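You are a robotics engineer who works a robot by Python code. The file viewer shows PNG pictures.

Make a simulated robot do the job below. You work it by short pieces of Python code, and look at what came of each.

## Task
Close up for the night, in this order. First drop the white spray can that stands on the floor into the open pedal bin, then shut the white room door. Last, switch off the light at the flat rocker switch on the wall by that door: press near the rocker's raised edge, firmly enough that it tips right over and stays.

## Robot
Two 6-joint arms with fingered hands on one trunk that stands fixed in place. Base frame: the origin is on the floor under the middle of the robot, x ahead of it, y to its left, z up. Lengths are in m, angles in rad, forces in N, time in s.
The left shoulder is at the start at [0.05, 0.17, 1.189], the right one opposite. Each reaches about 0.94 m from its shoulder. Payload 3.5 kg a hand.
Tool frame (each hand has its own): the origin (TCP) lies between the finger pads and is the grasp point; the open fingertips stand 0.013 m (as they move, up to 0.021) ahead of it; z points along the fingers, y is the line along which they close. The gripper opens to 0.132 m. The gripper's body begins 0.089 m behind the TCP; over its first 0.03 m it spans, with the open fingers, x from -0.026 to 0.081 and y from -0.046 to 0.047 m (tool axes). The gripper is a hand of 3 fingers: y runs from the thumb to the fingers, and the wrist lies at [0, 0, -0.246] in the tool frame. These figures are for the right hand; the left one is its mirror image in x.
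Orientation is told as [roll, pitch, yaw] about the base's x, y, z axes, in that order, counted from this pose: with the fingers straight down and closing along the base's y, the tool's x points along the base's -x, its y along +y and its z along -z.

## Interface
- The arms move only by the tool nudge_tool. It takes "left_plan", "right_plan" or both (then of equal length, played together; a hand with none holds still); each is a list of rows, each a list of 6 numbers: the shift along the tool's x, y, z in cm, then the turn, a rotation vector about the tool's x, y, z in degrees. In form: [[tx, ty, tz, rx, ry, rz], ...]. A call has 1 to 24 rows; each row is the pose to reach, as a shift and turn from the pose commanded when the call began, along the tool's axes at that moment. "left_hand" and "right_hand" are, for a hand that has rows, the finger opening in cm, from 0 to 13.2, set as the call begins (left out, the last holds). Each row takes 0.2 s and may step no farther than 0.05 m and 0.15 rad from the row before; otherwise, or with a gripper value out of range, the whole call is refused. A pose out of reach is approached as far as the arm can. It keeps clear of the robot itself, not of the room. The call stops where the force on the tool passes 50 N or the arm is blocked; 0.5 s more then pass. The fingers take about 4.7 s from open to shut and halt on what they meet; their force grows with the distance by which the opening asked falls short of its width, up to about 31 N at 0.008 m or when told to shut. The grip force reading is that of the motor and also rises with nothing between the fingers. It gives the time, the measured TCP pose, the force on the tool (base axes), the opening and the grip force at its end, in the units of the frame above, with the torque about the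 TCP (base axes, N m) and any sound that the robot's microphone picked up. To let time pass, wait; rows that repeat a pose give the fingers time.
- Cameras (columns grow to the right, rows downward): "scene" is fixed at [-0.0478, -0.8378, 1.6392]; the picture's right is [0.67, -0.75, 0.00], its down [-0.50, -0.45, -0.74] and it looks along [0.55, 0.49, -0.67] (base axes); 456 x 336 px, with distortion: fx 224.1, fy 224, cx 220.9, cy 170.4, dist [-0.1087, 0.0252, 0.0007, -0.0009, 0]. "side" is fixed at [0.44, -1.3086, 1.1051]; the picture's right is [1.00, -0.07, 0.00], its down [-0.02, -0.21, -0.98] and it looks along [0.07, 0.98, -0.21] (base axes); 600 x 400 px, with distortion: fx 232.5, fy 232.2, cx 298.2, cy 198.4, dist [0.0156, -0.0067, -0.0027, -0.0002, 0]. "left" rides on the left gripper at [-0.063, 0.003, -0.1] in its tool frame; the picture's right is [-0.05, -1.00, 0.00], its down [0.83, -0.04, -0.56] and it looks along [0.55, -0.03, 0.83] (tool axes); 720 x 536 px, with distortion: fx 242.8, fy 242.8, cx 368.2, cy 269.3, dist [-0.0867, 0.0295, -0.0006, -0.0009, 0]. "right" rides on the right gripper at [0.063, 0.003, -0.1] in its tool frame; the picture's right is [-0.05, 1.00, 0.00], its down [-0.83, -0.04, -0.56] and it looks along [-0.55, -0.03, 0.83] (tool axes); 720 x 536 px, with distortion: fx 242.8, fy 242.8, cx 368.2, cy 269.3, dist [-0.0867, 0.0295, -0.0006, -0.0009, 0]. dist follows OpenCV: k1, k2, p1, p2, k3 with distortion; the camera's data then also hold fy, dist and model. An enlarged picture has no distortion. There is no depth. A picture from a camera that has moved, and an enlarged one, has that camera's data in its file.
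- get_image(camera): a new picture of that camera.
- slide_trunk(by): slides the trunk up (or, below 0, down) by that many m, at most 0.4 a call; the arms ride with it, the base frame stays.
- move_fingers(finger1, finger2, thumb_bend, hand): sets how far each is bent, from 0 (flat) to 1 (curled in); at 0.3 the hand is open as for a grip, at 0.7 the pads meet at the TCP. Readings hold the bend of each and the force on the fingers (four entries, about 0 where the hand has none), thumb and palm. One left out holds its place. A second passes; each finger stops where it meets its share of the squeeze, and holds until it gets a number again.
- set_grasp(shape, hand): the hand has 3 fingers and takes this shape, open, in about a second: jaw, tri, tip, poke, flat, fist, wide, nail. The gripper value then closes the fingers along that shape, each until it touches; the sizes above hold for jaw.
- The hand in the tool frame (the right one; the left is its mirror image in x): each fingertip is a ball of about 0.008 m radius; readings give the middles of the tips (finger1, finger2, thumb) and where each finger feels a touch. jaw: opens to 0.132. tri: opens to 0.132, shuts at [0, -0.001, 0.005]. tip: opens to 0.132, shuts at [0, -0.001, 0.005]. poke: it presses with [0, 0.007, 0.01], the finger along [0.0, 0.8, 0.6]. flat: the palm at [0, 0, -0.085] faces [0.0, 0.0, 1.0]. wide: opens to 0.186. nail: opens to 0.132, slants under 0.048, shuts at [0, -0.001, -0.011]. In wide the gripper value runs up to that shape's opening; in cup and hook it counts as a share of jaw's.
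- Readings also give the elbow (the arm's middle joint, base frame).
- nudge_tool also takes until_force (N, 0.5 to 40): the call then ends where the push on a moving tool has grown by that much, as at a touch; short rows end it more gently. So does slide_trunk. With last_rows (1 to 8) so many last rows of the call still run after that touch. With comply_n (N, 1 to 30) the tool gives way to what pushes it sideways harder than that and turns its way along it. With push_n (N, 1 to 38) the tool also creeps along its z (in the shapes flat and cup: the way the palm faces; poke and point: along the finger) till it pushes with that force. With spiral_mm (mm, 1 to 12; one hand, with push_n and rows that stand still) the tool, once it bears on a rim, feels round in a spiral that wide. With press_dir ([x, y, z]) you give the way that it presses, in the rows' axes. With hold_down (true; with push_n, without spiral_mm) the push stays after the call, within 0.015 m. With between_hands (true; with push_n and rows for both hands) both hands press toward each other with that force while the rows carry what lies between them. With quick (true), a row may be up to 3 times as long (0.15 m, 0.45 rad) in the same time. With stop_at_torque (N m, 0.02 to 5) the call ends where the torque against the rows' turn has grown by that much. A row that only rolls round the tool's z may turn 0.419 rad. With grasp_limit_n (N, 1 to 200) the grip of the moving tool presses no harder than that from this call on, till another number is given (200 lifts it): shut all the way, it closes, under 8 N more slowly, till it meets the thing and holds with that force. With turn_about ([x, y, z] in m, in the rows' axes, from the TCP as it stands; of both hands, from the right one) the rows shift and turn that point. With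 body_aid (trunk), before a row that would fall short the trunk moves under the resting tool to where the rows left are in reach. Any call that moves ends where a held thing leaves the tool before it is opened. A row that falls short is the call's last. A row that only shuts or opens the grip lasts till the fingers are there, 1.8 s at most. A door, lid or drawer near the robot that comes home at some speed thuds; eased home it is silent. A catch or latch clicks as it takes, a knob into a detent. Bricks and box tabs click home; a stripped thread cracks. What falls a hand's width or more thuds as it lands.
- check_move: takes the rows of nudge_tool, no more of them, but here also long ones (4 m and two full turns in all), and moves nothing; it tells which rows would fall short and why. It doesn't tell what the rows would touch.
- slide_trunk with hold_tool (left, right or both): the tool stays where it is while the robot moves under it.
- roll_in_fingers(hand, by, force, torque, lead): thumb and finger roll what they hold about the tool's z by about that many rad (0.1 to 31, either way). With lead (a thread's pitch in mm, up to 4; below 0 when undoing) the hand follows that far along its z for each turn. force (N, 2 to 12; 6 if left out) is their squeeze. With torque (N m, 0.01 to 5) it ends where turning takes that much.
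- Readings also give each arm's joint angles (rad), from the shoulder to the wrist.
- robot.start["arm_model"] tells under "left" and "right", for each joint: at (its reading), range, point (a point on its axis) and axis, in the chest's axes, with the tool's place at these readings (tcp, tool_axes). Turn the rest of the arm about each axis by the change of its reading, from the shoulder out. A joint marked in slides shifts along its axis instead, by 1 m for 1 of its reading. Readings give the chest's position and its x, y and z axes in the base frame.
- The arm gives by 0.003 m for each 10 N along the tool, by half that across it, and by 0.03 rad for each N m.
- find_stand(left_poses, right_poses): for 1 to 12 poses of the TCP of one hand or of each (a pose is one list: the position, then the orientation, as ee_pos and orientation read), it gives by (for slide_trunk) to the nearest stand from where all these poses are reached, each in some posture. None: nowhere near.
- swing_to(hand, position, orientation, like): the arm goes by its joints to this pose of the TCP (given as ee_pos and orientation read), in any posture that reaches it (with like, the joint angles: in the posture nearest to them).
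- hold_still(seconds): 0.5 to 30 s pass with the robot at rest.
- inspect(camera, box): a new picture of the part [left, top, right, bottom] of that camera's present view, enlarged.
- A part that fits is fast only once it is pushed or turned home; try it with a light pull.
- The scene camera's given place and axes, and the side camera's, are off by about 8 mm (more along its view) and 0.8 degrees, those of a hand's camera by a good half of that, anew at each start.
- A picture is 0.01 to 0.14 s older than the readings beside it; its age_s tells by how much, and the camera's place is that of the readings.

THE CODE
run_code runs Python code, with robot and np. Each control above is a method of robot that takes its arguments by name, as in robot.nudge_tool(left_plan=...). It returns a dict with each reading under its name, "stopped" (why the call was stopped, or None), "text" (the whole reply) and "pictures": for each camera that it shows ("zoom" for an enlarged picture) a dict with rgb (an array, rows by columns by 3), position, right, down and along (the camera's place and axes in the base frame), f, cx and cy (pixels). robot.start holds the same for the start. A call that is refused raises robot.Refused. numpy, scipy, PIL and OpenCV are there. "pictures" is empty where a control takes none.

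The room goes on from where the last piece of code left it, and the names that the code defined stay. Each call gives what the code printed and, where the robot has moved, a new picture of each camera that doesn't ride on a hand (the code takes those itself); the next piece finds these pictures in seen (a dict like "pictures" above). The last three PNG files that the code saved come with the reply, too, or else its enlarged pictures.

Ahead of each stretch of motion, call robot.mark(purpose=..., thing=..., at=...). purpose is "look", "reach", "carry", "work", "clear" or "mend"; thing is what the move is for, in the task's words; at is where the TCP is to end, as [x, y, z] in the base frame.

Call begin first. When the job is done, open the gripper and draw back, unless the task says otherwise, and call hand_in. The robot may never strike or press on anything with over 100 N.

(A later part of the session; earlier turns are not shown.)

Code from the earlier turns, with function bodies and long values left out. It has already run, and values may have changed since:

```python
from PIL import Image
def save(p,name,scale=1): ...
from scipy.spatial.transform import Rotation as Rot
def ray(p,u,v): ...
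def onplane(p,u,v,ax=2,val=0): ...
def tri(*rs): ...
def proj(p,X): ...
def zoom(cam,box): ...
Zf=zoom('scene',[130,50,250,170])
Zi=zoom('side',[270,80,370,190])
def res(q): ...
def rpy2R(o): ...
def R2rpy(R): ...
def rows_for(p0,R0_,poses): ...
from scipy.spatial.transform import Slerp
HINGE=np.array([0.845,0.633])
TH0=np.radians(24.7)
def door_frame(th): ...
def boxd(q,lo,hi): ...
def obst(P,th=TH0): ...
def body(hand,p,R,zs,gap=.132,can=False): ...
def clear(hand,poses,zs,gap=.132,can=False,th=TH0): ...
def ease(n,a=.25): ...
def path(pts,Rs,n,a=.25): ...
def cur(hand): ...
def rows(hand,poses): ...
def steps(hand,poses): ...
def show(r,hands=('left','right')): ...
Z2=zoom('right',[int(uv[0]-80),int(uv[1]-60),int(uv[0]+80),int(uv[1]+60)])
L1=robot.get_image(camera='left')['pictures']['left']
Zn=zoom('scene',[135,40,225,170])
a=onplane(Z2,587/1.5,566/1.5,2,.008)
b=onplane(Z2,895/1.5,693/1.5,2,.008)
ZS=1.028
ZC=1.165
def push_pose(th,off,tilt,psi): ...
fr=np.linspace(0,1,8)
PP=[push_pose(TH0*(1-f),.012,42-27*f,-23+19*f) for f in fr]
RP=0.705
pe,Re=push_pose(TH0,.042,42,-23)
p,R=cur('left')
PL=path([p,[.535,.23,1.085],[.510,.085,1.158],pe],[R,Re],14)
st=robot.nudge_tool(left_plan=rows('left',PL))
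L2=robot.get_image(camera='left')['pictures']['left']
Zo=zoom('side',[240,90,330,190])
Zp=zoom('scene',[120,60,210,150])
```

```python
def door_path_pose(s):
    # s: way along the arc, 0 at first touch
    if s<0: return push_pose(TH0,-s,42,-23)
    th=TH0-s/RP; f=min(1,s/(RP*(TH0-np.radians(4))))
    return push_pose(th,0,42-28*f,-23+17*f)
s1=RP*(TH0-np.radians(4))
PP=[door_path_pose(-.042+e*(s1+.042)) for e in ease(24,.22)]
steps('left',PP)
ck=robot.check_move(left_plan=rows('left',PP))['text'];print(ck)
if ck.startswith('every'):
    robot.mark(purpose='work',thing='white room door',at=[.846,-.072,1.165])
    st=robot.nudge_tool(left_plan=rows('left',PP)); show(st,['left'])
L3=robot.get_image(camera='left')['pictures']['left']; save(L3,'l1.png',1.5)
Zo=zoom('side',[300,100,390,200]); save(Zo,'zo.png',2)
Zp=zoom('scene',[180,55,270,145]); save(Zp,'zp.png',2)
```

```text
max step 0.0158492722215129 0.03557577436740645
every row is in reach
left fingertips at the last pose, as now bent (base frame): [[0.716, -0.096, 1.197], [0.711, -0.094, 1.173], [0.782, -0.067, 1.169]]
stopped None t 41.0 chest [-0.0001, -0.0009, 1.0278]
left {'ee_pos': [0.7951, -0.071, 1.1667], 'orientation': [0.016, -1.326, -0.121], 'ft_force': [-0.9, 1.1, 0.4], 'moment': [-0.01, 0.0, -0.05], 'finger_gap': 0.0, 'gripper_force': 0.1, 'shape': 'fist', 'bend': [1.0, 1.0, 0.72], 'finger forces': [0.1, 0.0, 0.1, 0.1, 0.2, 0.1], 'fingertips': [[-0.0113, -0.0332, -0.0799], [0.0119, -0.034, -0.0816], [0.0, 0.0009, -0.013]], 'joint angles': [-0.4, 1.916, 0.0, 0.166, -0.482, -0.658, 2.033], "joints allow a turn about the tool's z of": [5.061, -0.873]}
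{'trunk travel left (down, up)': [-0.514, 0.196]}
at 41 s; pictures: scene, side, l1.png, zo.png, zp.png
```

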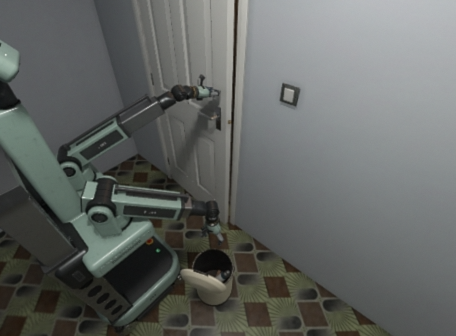

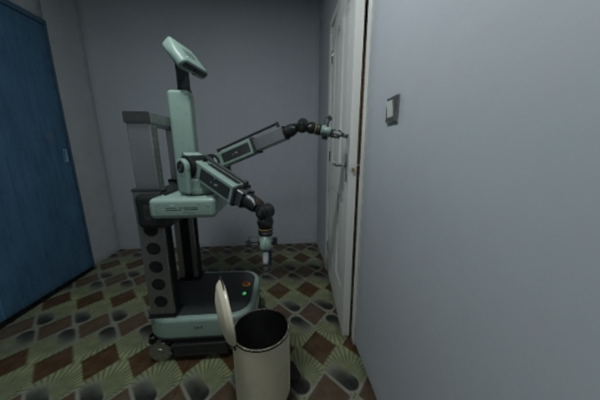

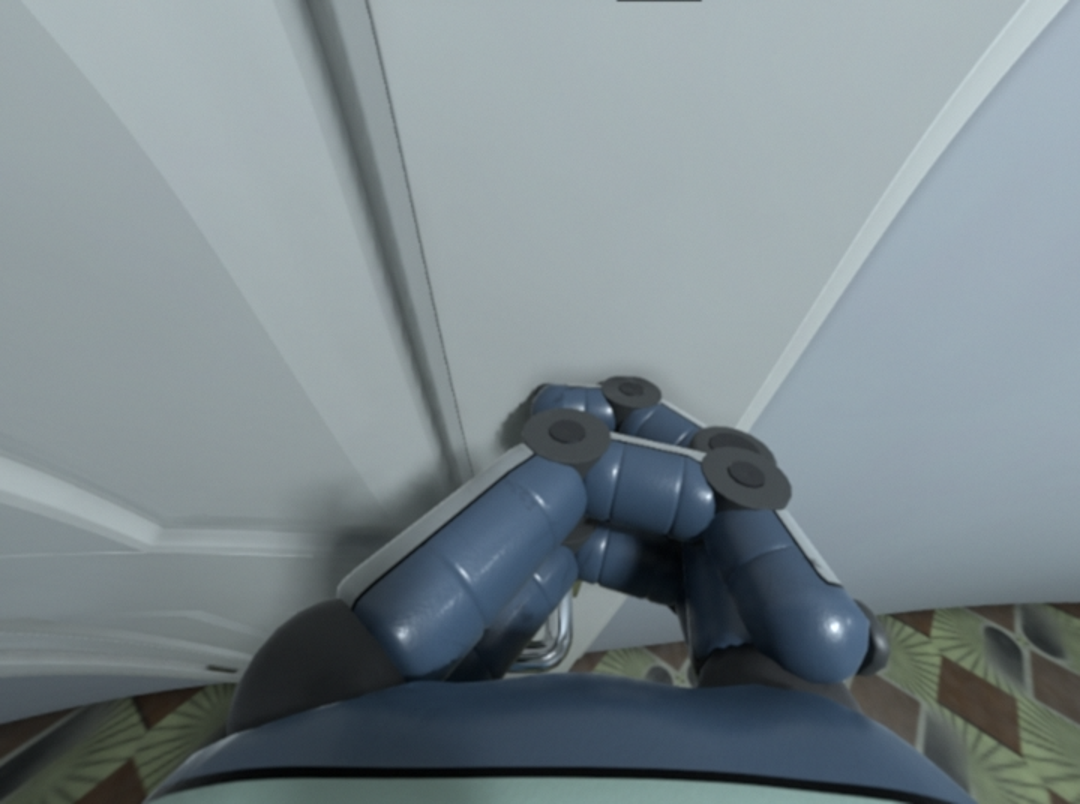

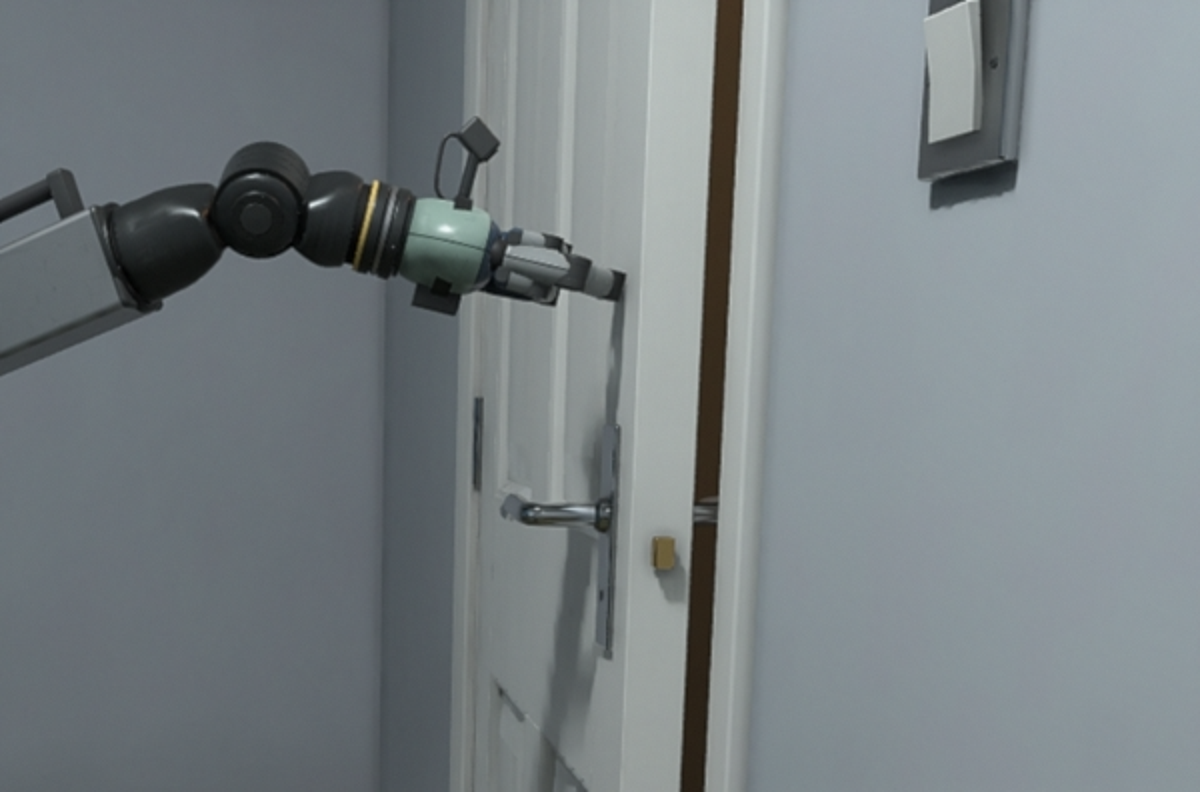

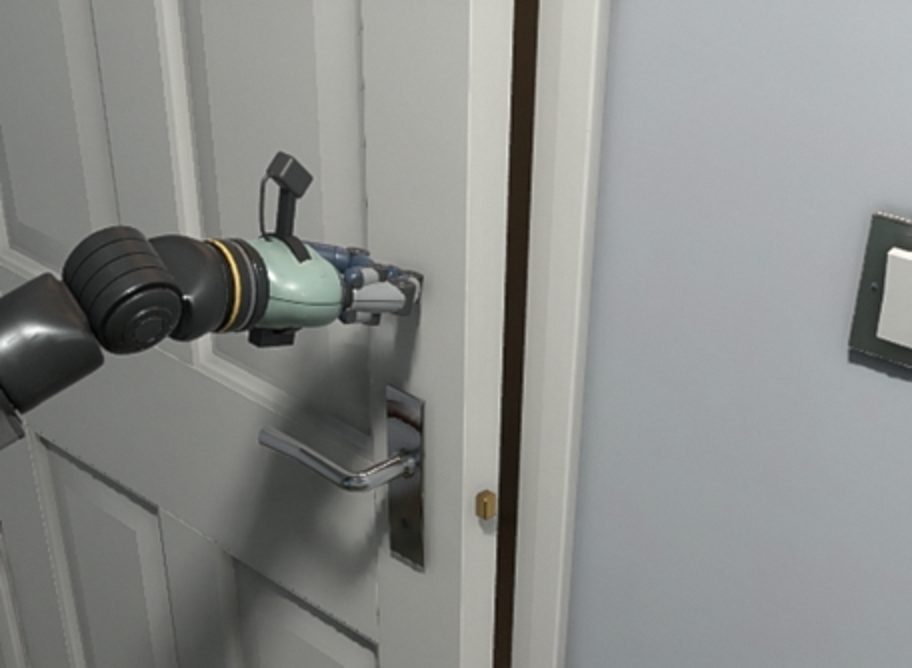

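```python
p,R=cur('left')
PP=[(p+np.array([.004*i,0,0]),R) for i in range(1,19)]
robot.mark(purpose='work',thing='white room door',at=[.85,-.071,1.166])
st=robot.nudge_tool(left_plan=rows('left',PP),until_force=22); show(st,['left'])
L3=robot.get_image(camera='left')['pictures']['left']; save(L3,'l1.png',1.5)
Zo=zoom('side',[300,100,390,200]); save(Zo,'zo.png',2)
Zp=zoom('scene',[180,55,270,145]); save(Zp,'zp.png',2)
```

```text
stopped stopped in row 14 (left hand): the force on the tool changed by as much as was asked; the commanded pose now lies on the row's line, as far along as the tool got t 44.3 chest [-0.0011, -0.0013, 1.0273]
left {'ee_pos': [0.8325, -0.0713, 1.1667], 'orientation': [0.021, -1.33, -0.122], 'ft_force': [-5.2, -0.9, 1.1], 'moment': [0.06, -0.01, 0.06], 'finger_gap': 0.0, 'gripper_force': 0.1, 'shape': 'fist', 'bend': [1.0, 1.0, 0.84], 'finger forces': [0.1, 0.1, 0.0, 0.0, 5.8, 0.0], 'fingertips': [[-0.0124, -0.0315, -0.0819], [0.0121, -0.0313, -0.0837], [-0.0002, 0.005, -0.007]], 'touch': [None, None, [-0.005, 0.0127, 0.0006]], 'joint angles': [-0.377, 1.895, 0.0, 0.199, -0.466, -0.628, 2.021], "joints allow a turn about the tool's z of": [4.887, -0.873]}
{'trunk travel left (down, up)': [-0.513, 0.197], 'stopped in row 14 (left hand)': "the force on the tool changed by as much as was asked; the commanded pose now lies on the row's line, as far along as the tool got"}
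at 44 s; pictures: scene, side, l1.png, zo.png, zp.png
```

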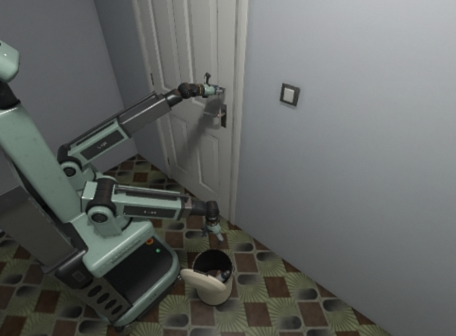

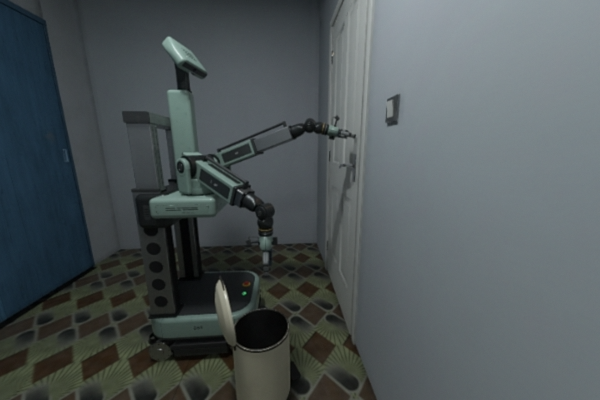

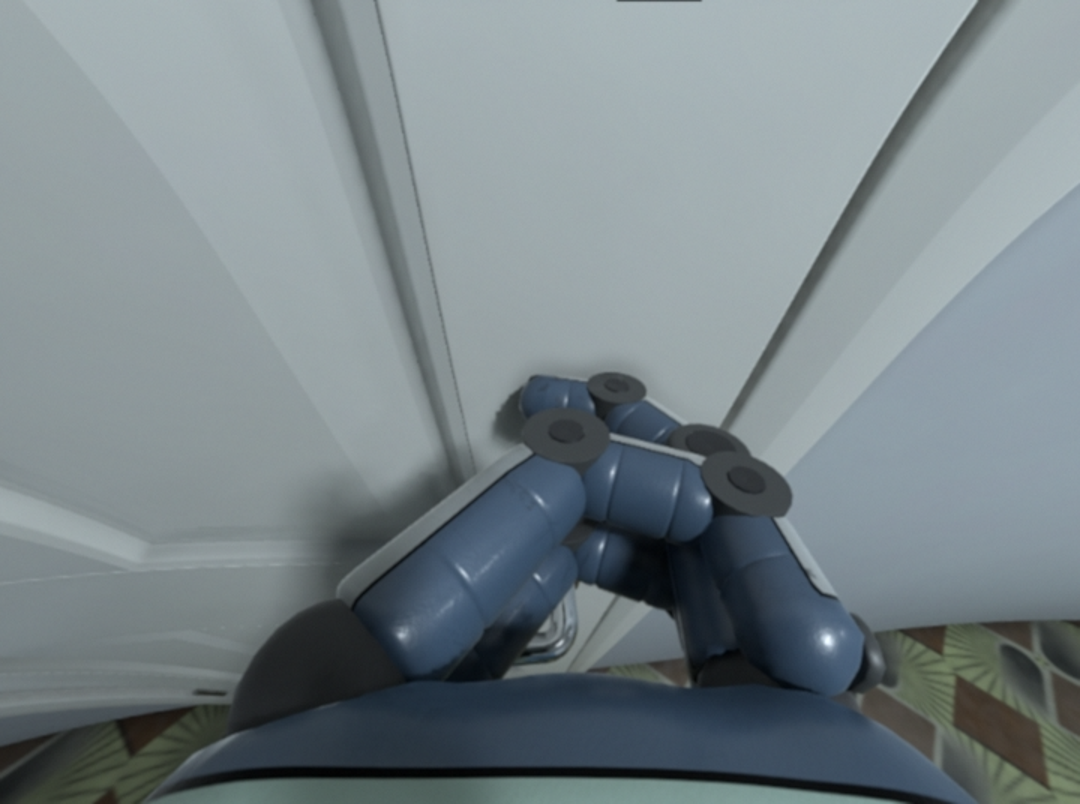

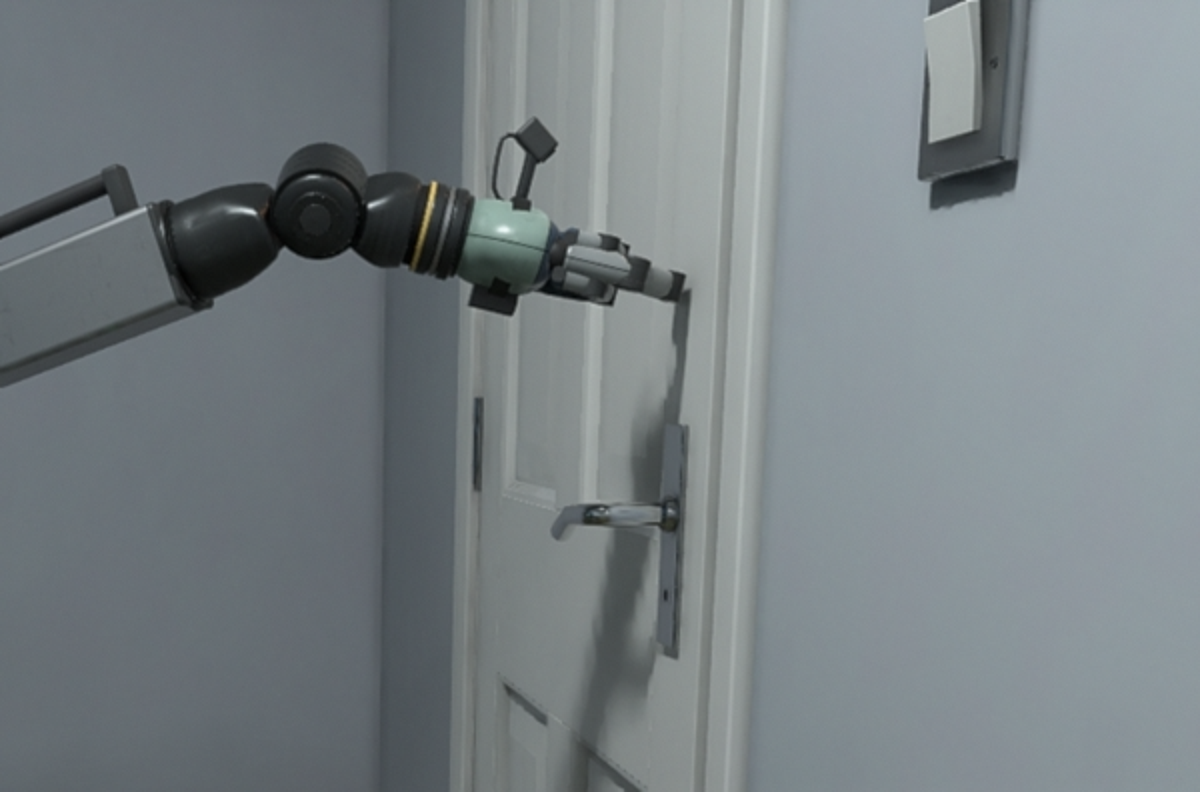

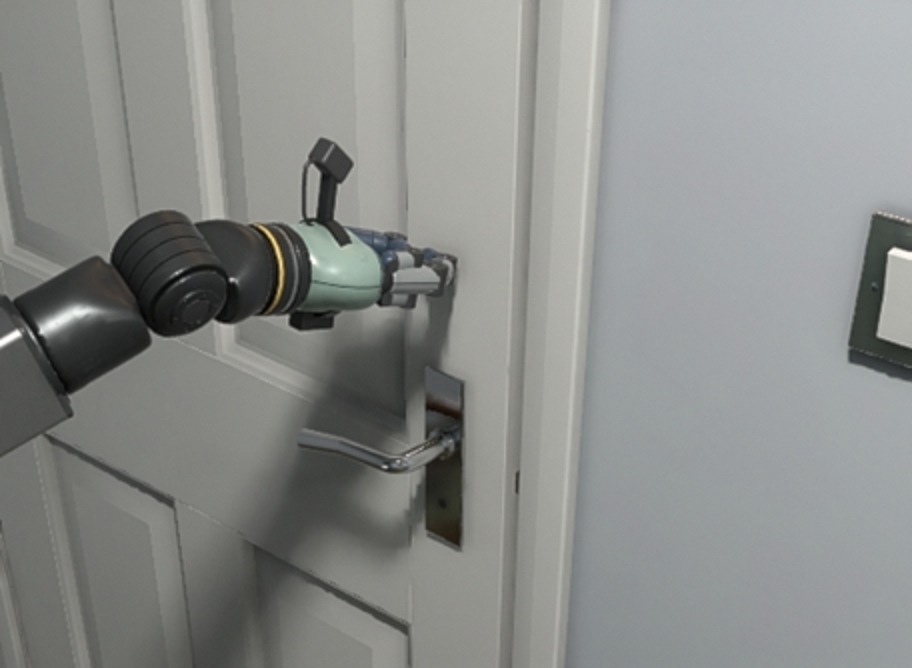

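```python
p,R=cur('left')
PP=[(p+np.array([.002*i,0,0]),R) for i in range(1,17)]
robot.mark(purpose='work',thing='white room door',at=[.848,-.071,1.166])
st=robot.nudge_tool(left_plan=rows('left',PP),until_force=34); show(st,['left'])
L4=robot.get_image(camera='left')['pictures']['left']; save(L4,'l1.png',1.5)
Zo=zoom('side',[300,100,390,200]); save(Zo,'zo.png',2)
Zp=zoom('scene',[180,55,270,145]); save(Zp,'zp.png',2)
```

```text
stopped stopped in row 14 (left hand): the force on the tool changed by as much as was asked; the commanded pose now lies on the row's line, as far along as the tool got t 47.6 chest [-0.0016, -0.0009, 1.0274]
left {'ee_pos': [0.8403, -0.0765, 1.1679], 'orientation': [0.022, -1.332, -0.121], 'ft_force': [-12.0, -0.6, 1.9], 'moment': [0.04, -0.04, 0.11], 'finger_gap': 0.0, 'gripper_force': 0.1, 'shape': 'fist', 'bend': [1.0, 1.0, 0.9], 'finger forces': [0.0, 0.1, 0.0, 0.0, 11.5, 0.0], 'fingertips': [[-0.0121, -0.0303, -0.0833], [0.0112, -0.0309, -0.0837], [0.0005, 0.0107, -0.011]], 'touch': [None, None, [-0.0055, 0.0098, -0.0031]], 'joint angles': [-0.382, 1.89, 0.0, 0.208, -0.482, -0.625, 2.037], "joints allow a turn about the tool's z of": [5.061, -0.873]}
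{'trunk travel left (down, up)': [-0.513, 0.197], 'stopped in row 14 (left hand)': "the force on the tool changed by as much as was asked; the commanded pose now lies on the row's line, as far along as the tool got"}
at 48 s; pictures: scene, side, l1.png, zo.png, zp.png
```

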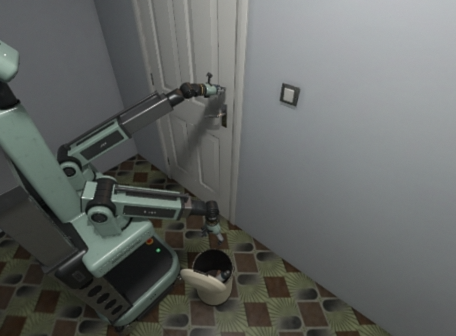

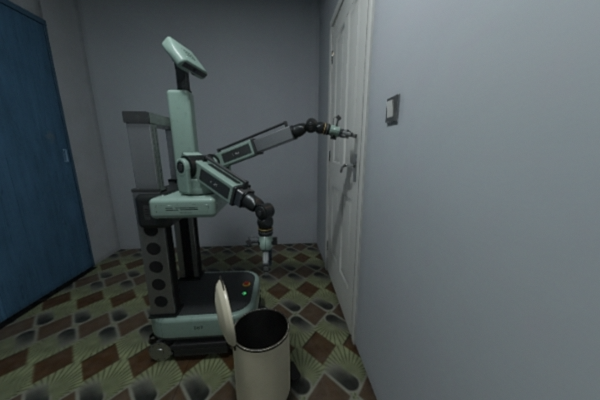

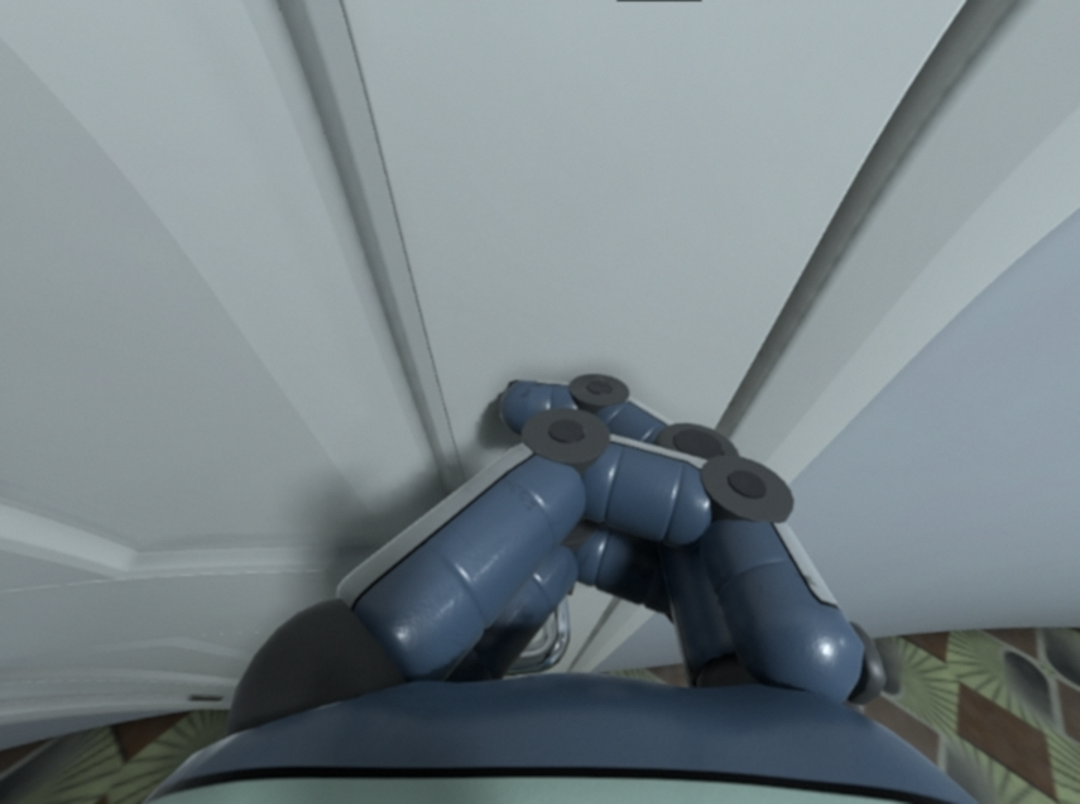

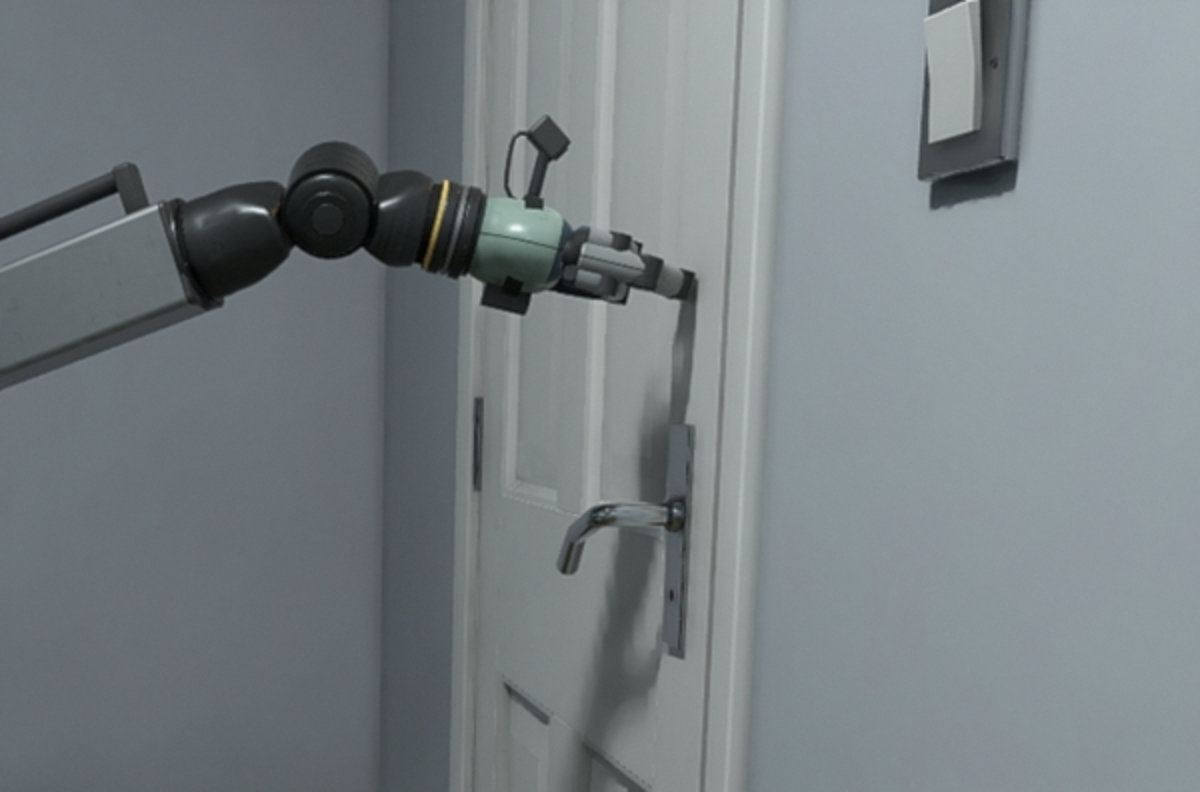

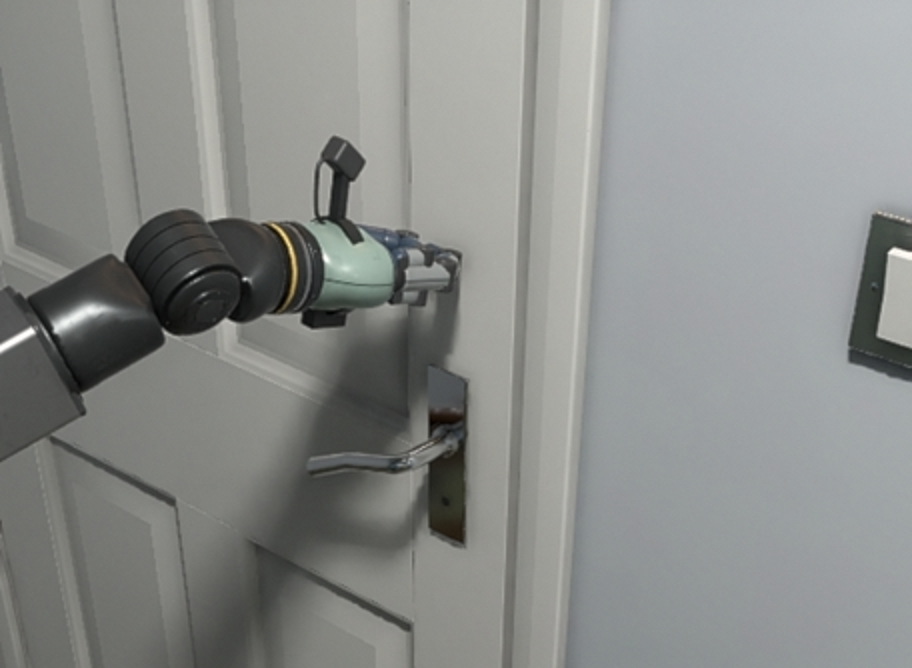

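```python
import os
print(sorted(os.listdir('.')))
Zq=zoom('scene',[198,98,240,134]); save(Zq,'zq.png',2)
Zr=zoom('side',[328,145,374,185]); save(Zr,'zr.png',1.5)
ims=[]
for Z,(u,v) in ((Zf,(222,250)),(Zn,(247,257)),(Zi,(226,321))):
    ims.append(Image.fromarray(Z['rgb']).crop((u-18,v-18,u+18,v+18)).resize((360,360),Image.BICUBIC))
o=Image.new('RGB',(1080,360));[o.paste(m,(360*i,0)) for i,m in enumerate(ims)];o.save('o.png')
```

```text
['.link', '.mark', '.new', '.shown', 'l0.png', 'l1.png', 'now.json', 'o.png', 'ozg.png', 'ozh.png', 'pics', 'printed.txt', 'r0.png', 'r1.png', 's0.png', 'z1.png', 'za.png', 'zb.png', 'zc.png', 'zd.png', 'ze.png', 'zf.png', 'zg.png', 'zh.png', 'zi.png', 'zj.png', 'zk.png', 'zl.png', 'zm.png', 'zn.png', 'zo.png', 'zp.png']
at 48 s; pictures: zq.png, zr.png, o.png
```

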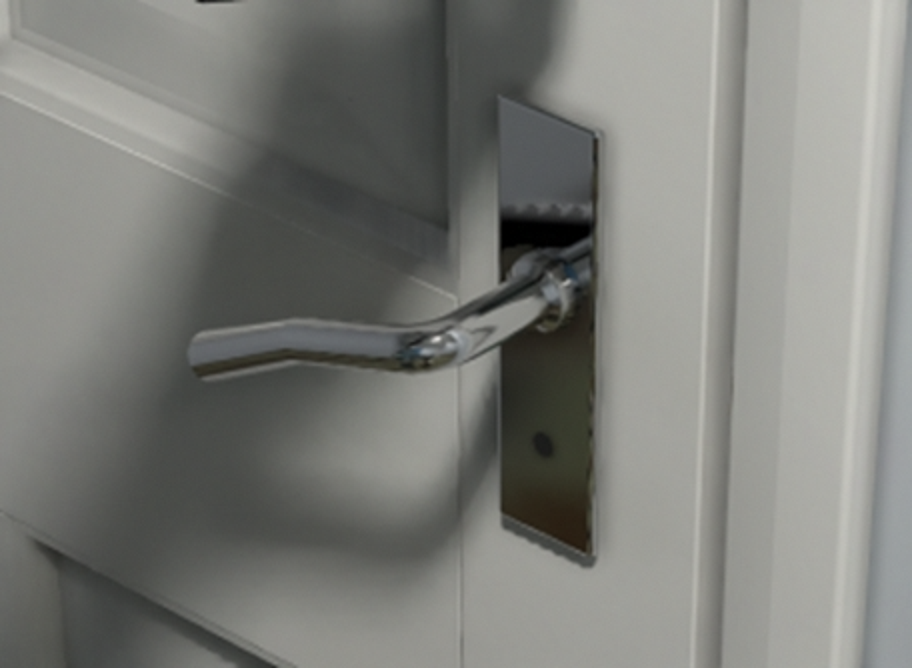

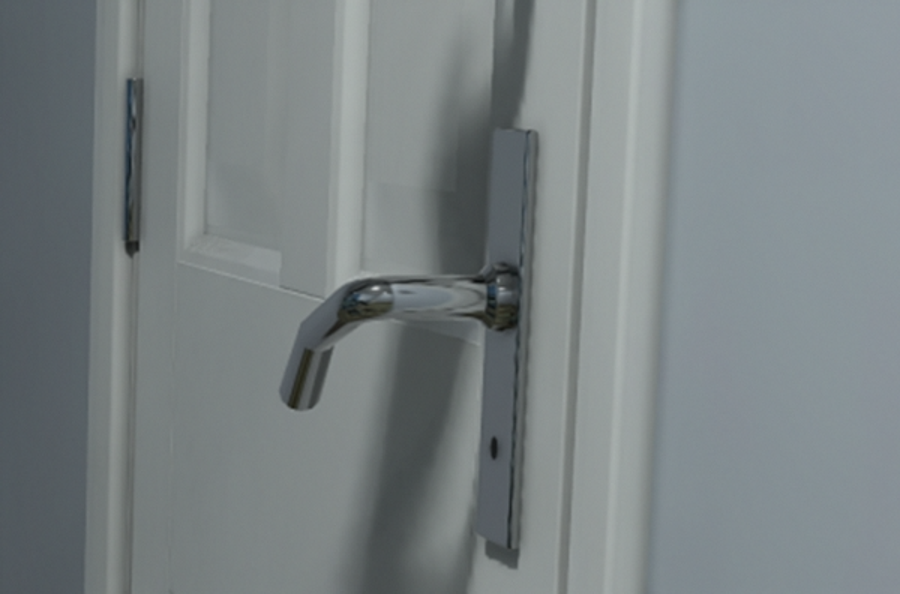

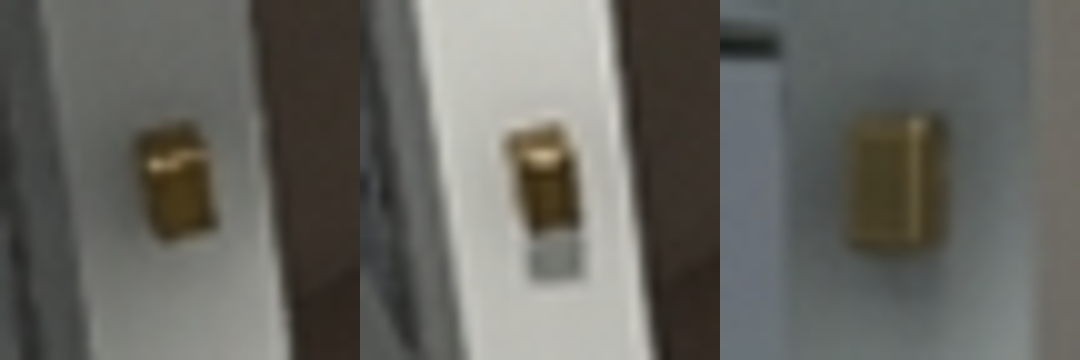

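```python
def T(a,b): return tri(ray(Zq,a[0]/2,a[1]/2),ray(Zr,b[0]/1.5,b[1]/1.5))
tip=T((200,356),(299,398));elb=T((425,350),(364,299));mid=T((295,339),(317,334));hub=T((556,294),(505,297))
print(tip,mid,elb,hub,sep='\n'); d=tip[0]-elb[0];print('angle',np.degrees(np.arctan2(-d[2],d[1])))
print('plate TR',T((594,134),(528,131)),'plate BR',T((588,556),(510,549)))
def vert(a,b):
    o1,d1=ray(Zq,a[0]/2,a[1]/2);o2,d2=ray(Zr,b[0]/1.5,b[1]/1.5)
    t=np.linalg.solve(np.c_[d1[:2],-d2[:2]],(o2-o1)[:2]);return (o1+t[0]*d1)[:2]
print('door front corner',vert((705,330),(567,310)),'arch inner',vert((733,330),(579,310)),'arch outer',vert((870,330),(621,310)))
```

```text
(array([0.7896, 0.0377, 0.975 ]), [0.0004, 0.0004])
(array([ 0.7816, -0.0149,  1.0039]), [0.0001, 0.0001])
(array([ 0.7833, -0.0701,  1.0202]), [0.0008, 0.0008])
(array([ 0.833 , -0.0797,  1.022 ]), [0.0001, 0.0001])
angle 22.757973182562456
plate TR (array([ 0.8333, -0.0943,  1.0807]), [0.0005, 0.0005]) plate BR (array([ 0.835 , -0.0934,  0.9322]), [0.0001, 0.0001])
door front corner [ 0.8367 -0.137 ] arch inner [ 0.8374 -0.1473] arch outer [ 0.8327 -0.2019]
at 48 s; pictures: none, as the robot has not moved
```

```python
p,R=cur('left')
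PP=[(p+np.array([.0022*i,0,0]),R) for i in range(1,14)]
robot.mark(purpose='work',thing='white room door',at=[.85,-.076,1.167])
st=robot.nudge_tool(left_plan=rows('left',PP),until_force=35); show(st,['left'])
L5=robot.get_image(camera='left')['pictures']['left']; save(L5,'l1.png',1.5)
Zq=zoom('scene',[198,98,240,134]); save(Zq,'zq.png',2)
Zr=zoom('side',[328,145,374,185]); save(Zr,'zr.png',1.5)
```

```text
stopped None t 50.9 chest [-0.004, -0.0004, 1.0275]
left {'ee_pos': [0.857, -0.0795, 1.1663], 'orientation': [-0.023, -1.334, -0.076], 'ft_force': [-40.7, -1.3, -6.3], 'moment': [-0.08, -0.24, 0.16], 'finger_gap': 0.0, 'gripper_force': 0.0, 'shape': 'fist', 'bend': [1.0, 1.0, 0.89], 'finger forces': [0.0, 0.1, 0.0, 0.0, 41.4, 0.0], 'fingertips': [[-0.0123, -0.0304, -0.0841], [0.0112, -0.0309, -0.0837], [0.0003, 0.0123, -0.0163]], 'touch': [None, None, [-0.0047, 0.0126, -0.0081]], 'joint angles': [-0.374, 1.876, 0.0, 0.225, -0.478, -0.609, 2.047], "joints allow a turn about the tool's z of": [4.887, -0.873]}
{'trunk travel left (down, up)': [-0.513, 0.197], 'heard': 'click, thud'}
at 51 s; pictures: scene, side, l1.png, zq.png, zr.png
```

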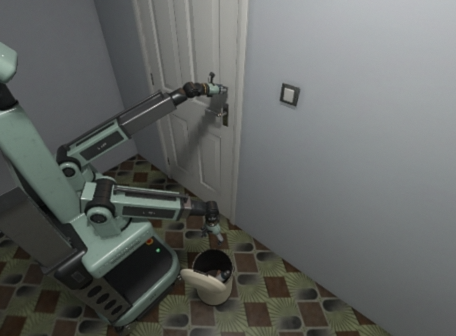

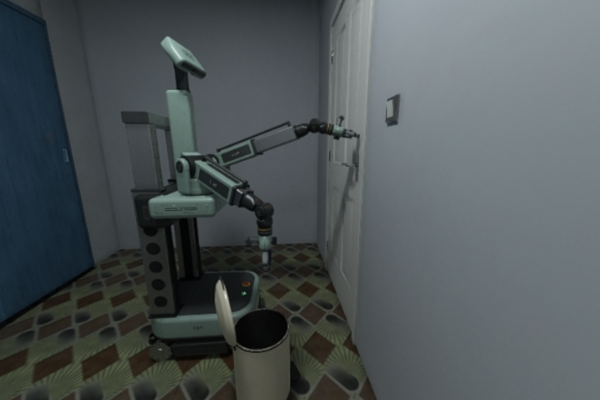

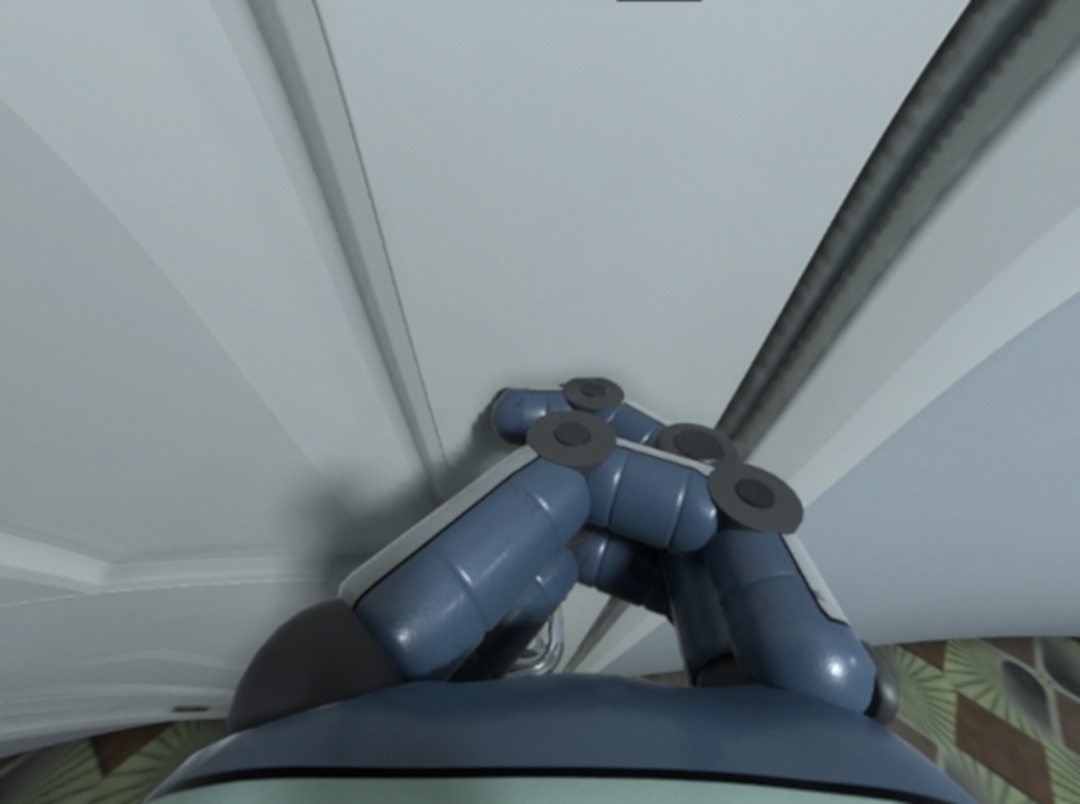

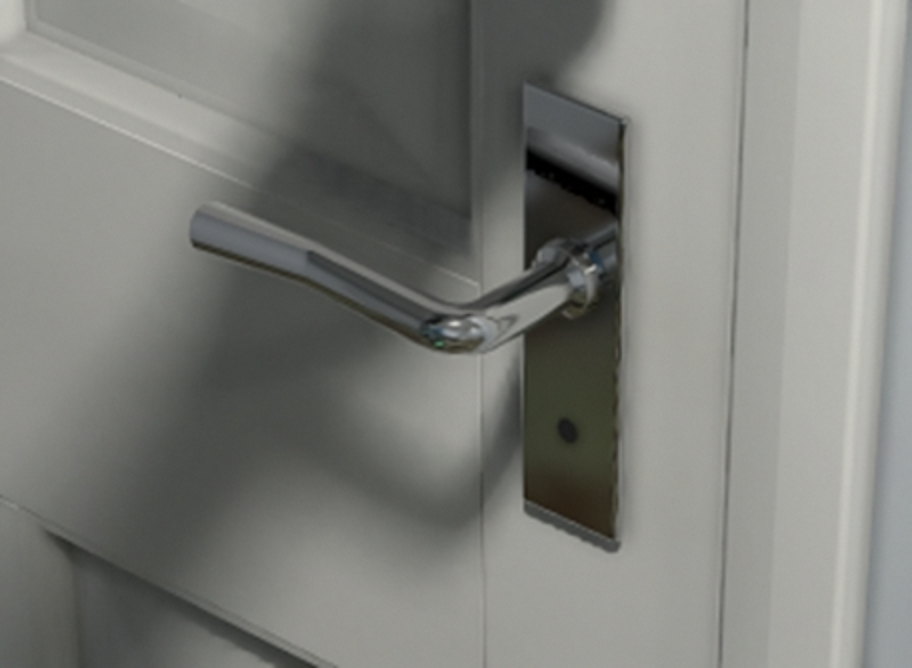

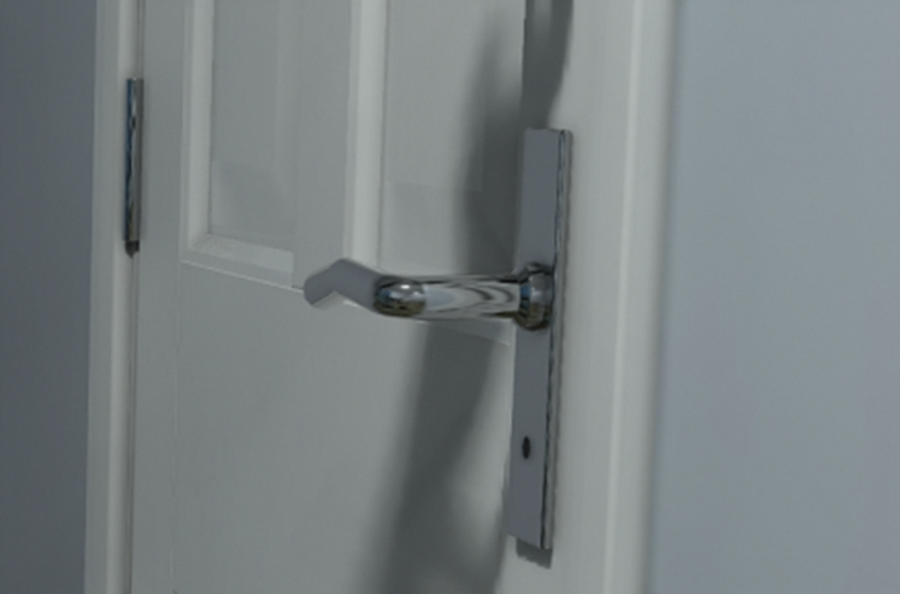

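```python
p,R=cur('left')
PL=path([p,p+[-.14,.01,0]],[R,R],6)
robot.mark(purpose='clear',thing='white room door',at=[float(x) for x in PL[-1][0]])
st=robot.nudge_tool(left_plan=rows('left',PL)); show(st,['left'])
robot.mark(purpose='reach',thing='rocker switch',at=[.78,-.446,1.262])
st=robot.set_grasp(shape='poke',hand='right'); show(st,['right'])
Zr=zoom('side',[328,145,374,185]); save(Zr,'zr.png',1.5)
save(robot.get_image(camera='right')['pictures']['right'],'r1.png',1.5)
save(zoom('scene',[190,195,250,250]),'z1.png',2)
```

```text
stopped None t 52.7 chest [-0.0005, -0.0005, 1.0276]
left {'ee_pos': [0.7346, -0.0669, 1.1648], 'orientation': [-0.007, -1.328, -0.092], 'ft_force': [-0.5, 0.4, 0.4], 'moment': [-0.01, -0.01, -0.01], 'finger_gap': 0.0, 'gripper_force': 0.1, 'shape': 'fist', 'bend': [1.0, 1.0, 0.74], 'finger forces': [0.0, 0.0, 0.0, 0.0, 0.1, 0.1], 'fingertips': [[-0.0123, -0.0313, -0.0861], [0.0117, -0.0312, -0.0846], [-0.0001, 0.0018, -0.0139]], 'joint angles': [-0.443, 1.948, 0.0, 0.112, -0.531, -0.707, 2.079], "joints allow a turn about the tool's z of": [5.061, -0.873]}
{'trunk travel left (down, up)': [-0.513, 0.197]}
stopped None t 54.3 chest [-0.0005, -0.0005, 1.0276]
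right {'ee_pos': [0.3733, -0.4094, 0.6163], 'orientation': [0.0, 0.0, -0.002], 'ft_force': [0.5, -0.2, 0.1], 'moment': [0.0, -0.02, 0.0], 'finger_gap': 0.0, 'gripper_force': 0.0, 'shape': 'poke', 'bend': [0.73, 0.73, 1.0], 'finger forces': [0.0, 0.1, 0.0, 0.0, 0.0, 0.0], 'fingertips': [[0.0127, 0.0161, -0.0188], [-0.0118, 0.015, -0.0204], [0.0003, 0.0257, -0.0143]], 'joint angles': [0.637, 1.183, 0.0, 0.016, 0.0, -1.183, -2.208]}
{'trunk travel left (down, up)': [-0.513, 0.197]}
at 54 s; pictures: scene, side, zr.png, r1.png, z1.png
```

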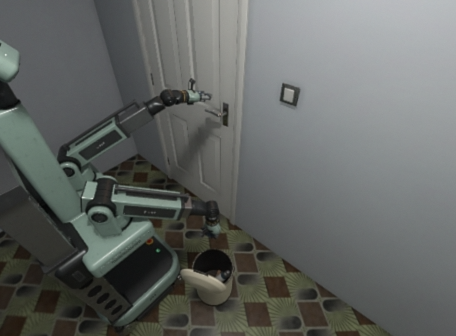

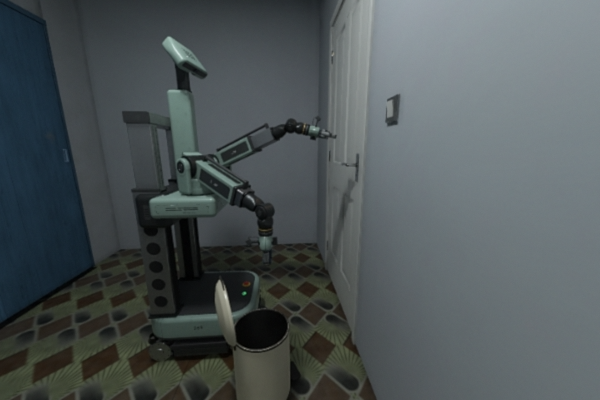

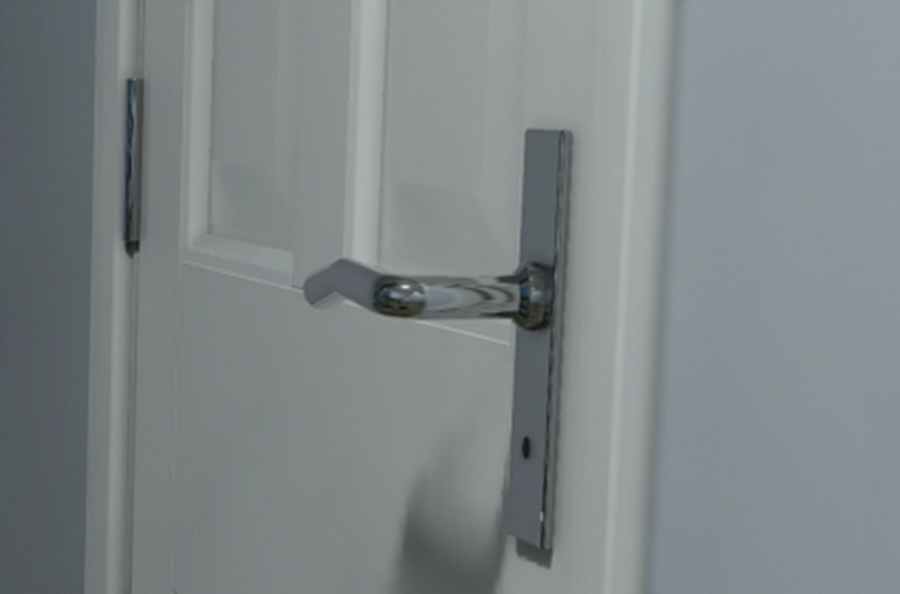

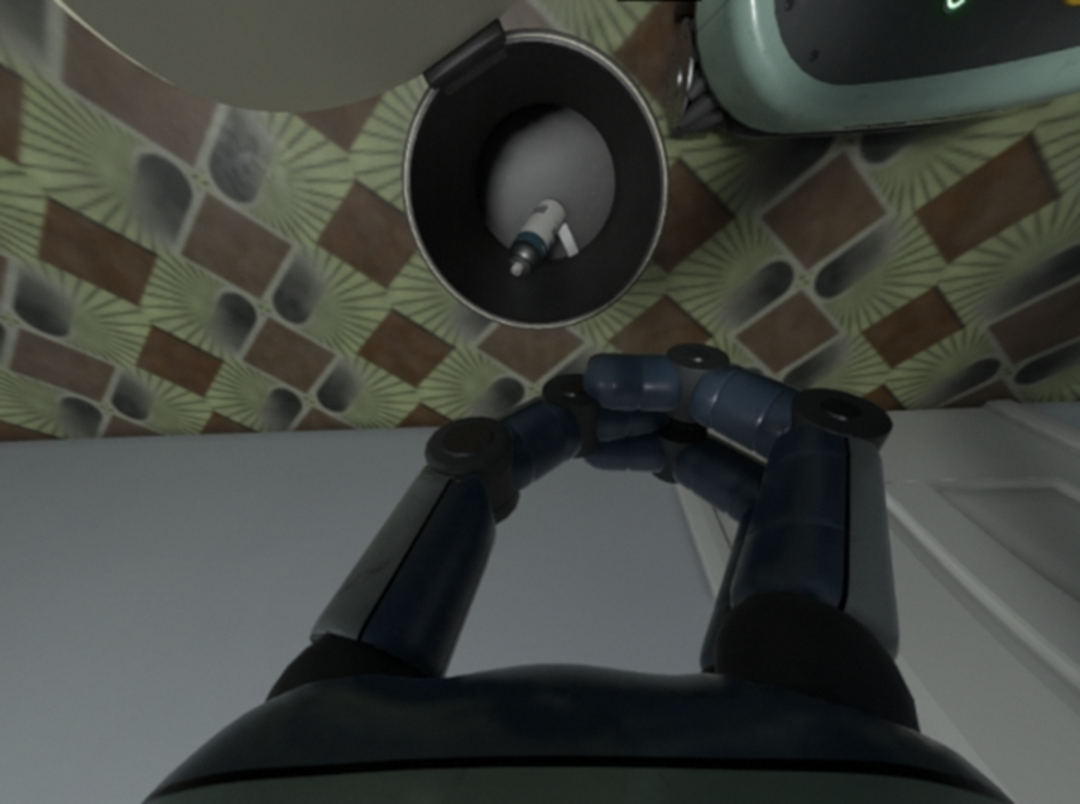

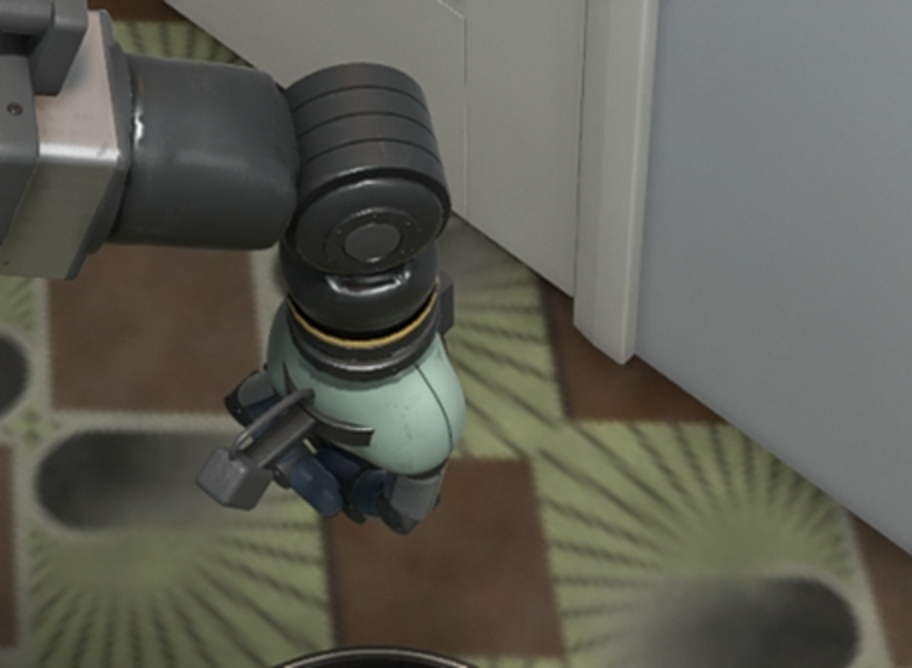

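```python
p,R=cur('right')
Re=rpy2R([0,-np.pi/2,np.radians(-10)]); pe=np.array([.765,-.446,1.261])
w0=p-.246*R[:,2]; w1=pe-.246*Re[:,2]; sl=Slerp([0,1],Rot.from_matrix([R,Re]))
PR=[]
for e in np.clip(ease(23,.22),0,1):
    Ri=sl(e).as_matrix(); PR.append((w0+e*(w1-w0)+.246*Ri[:,2],Ri))
clear('right',PR,ZS,.02,th=0.);steps('right',PR)
ck=robot.check_move(right_plan=rows('right',PR))['text'];print(ck)
if ck.startswith('every'):
    robot.mark(purpose='reach',thing='rocker switch',at=[float(x) for x in pe])
    st=robot.nudge_tool(right_plan=rows('right',PR)); show(st,['right'])
R7=robot.get_image(camera='right')['pictures']['right']; save(R7,'r1.png',1.5)
Zt=zoom('side',[335,80,425,140]); save(Zt,'zt.png',1.5)
Zu=zoom('scene',[250,70,320,125]); save(Zu,'zu.png',2)
```

```text
right {'door': (0.271, 21), 'latch': (0.291, 15), 'handle': (0.304, 14), 'wall': (0.046, 22), 'bin': (0.259, 0), 'lid': (0.148, 0)} L 0.433..0.576 pitch -22..24 wrist 29..67
max step 0.04519968078772757 0.08797212124959454
every row is in reach
right fingertips at the last pose, as now bent (base frame): [[0.75, -0.426, 1.249], [0.75, -0.427, 1.273], [0.755, -0.417, 1.261]]
stopped None t 60.5 chest [-0.0003, -0.0005, 1.0276]
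right {'ee_pos': [0.7657, -0.4443, 1.2611], 'orientation': [-0.193, -1.571, 0.023], 'ft_force': [0.9, 1.2, 0.5], 'moment': [0.01, 0.02, -0.01], 'finger_gap': 0.0, 'gripper_force': 0.1, 'shape': 'poke', 'bend': [0.72, 0.73, 1.0], 'finger forces': [0.0, 0.0, 0.1, 0.0, 0.0, 0.0], 'fingertips': [[0.0122, 0.0182, -0.0213], [-0.0113, 0.017, -0.0203], [-0.0001, 0.0267, -0.0185]], 'joint angles': [0.457, 1.988, 0.0, 0.155, 0.625, -0.503, -2.136], "joints allow a turn about the tool's z of": [5.061, -0.873]}
{'trunk travel left (down, up)': [-0.513, 0.197]}
at 60 s; pictures: scene, side, r1.png, zt.png, zu.png
```

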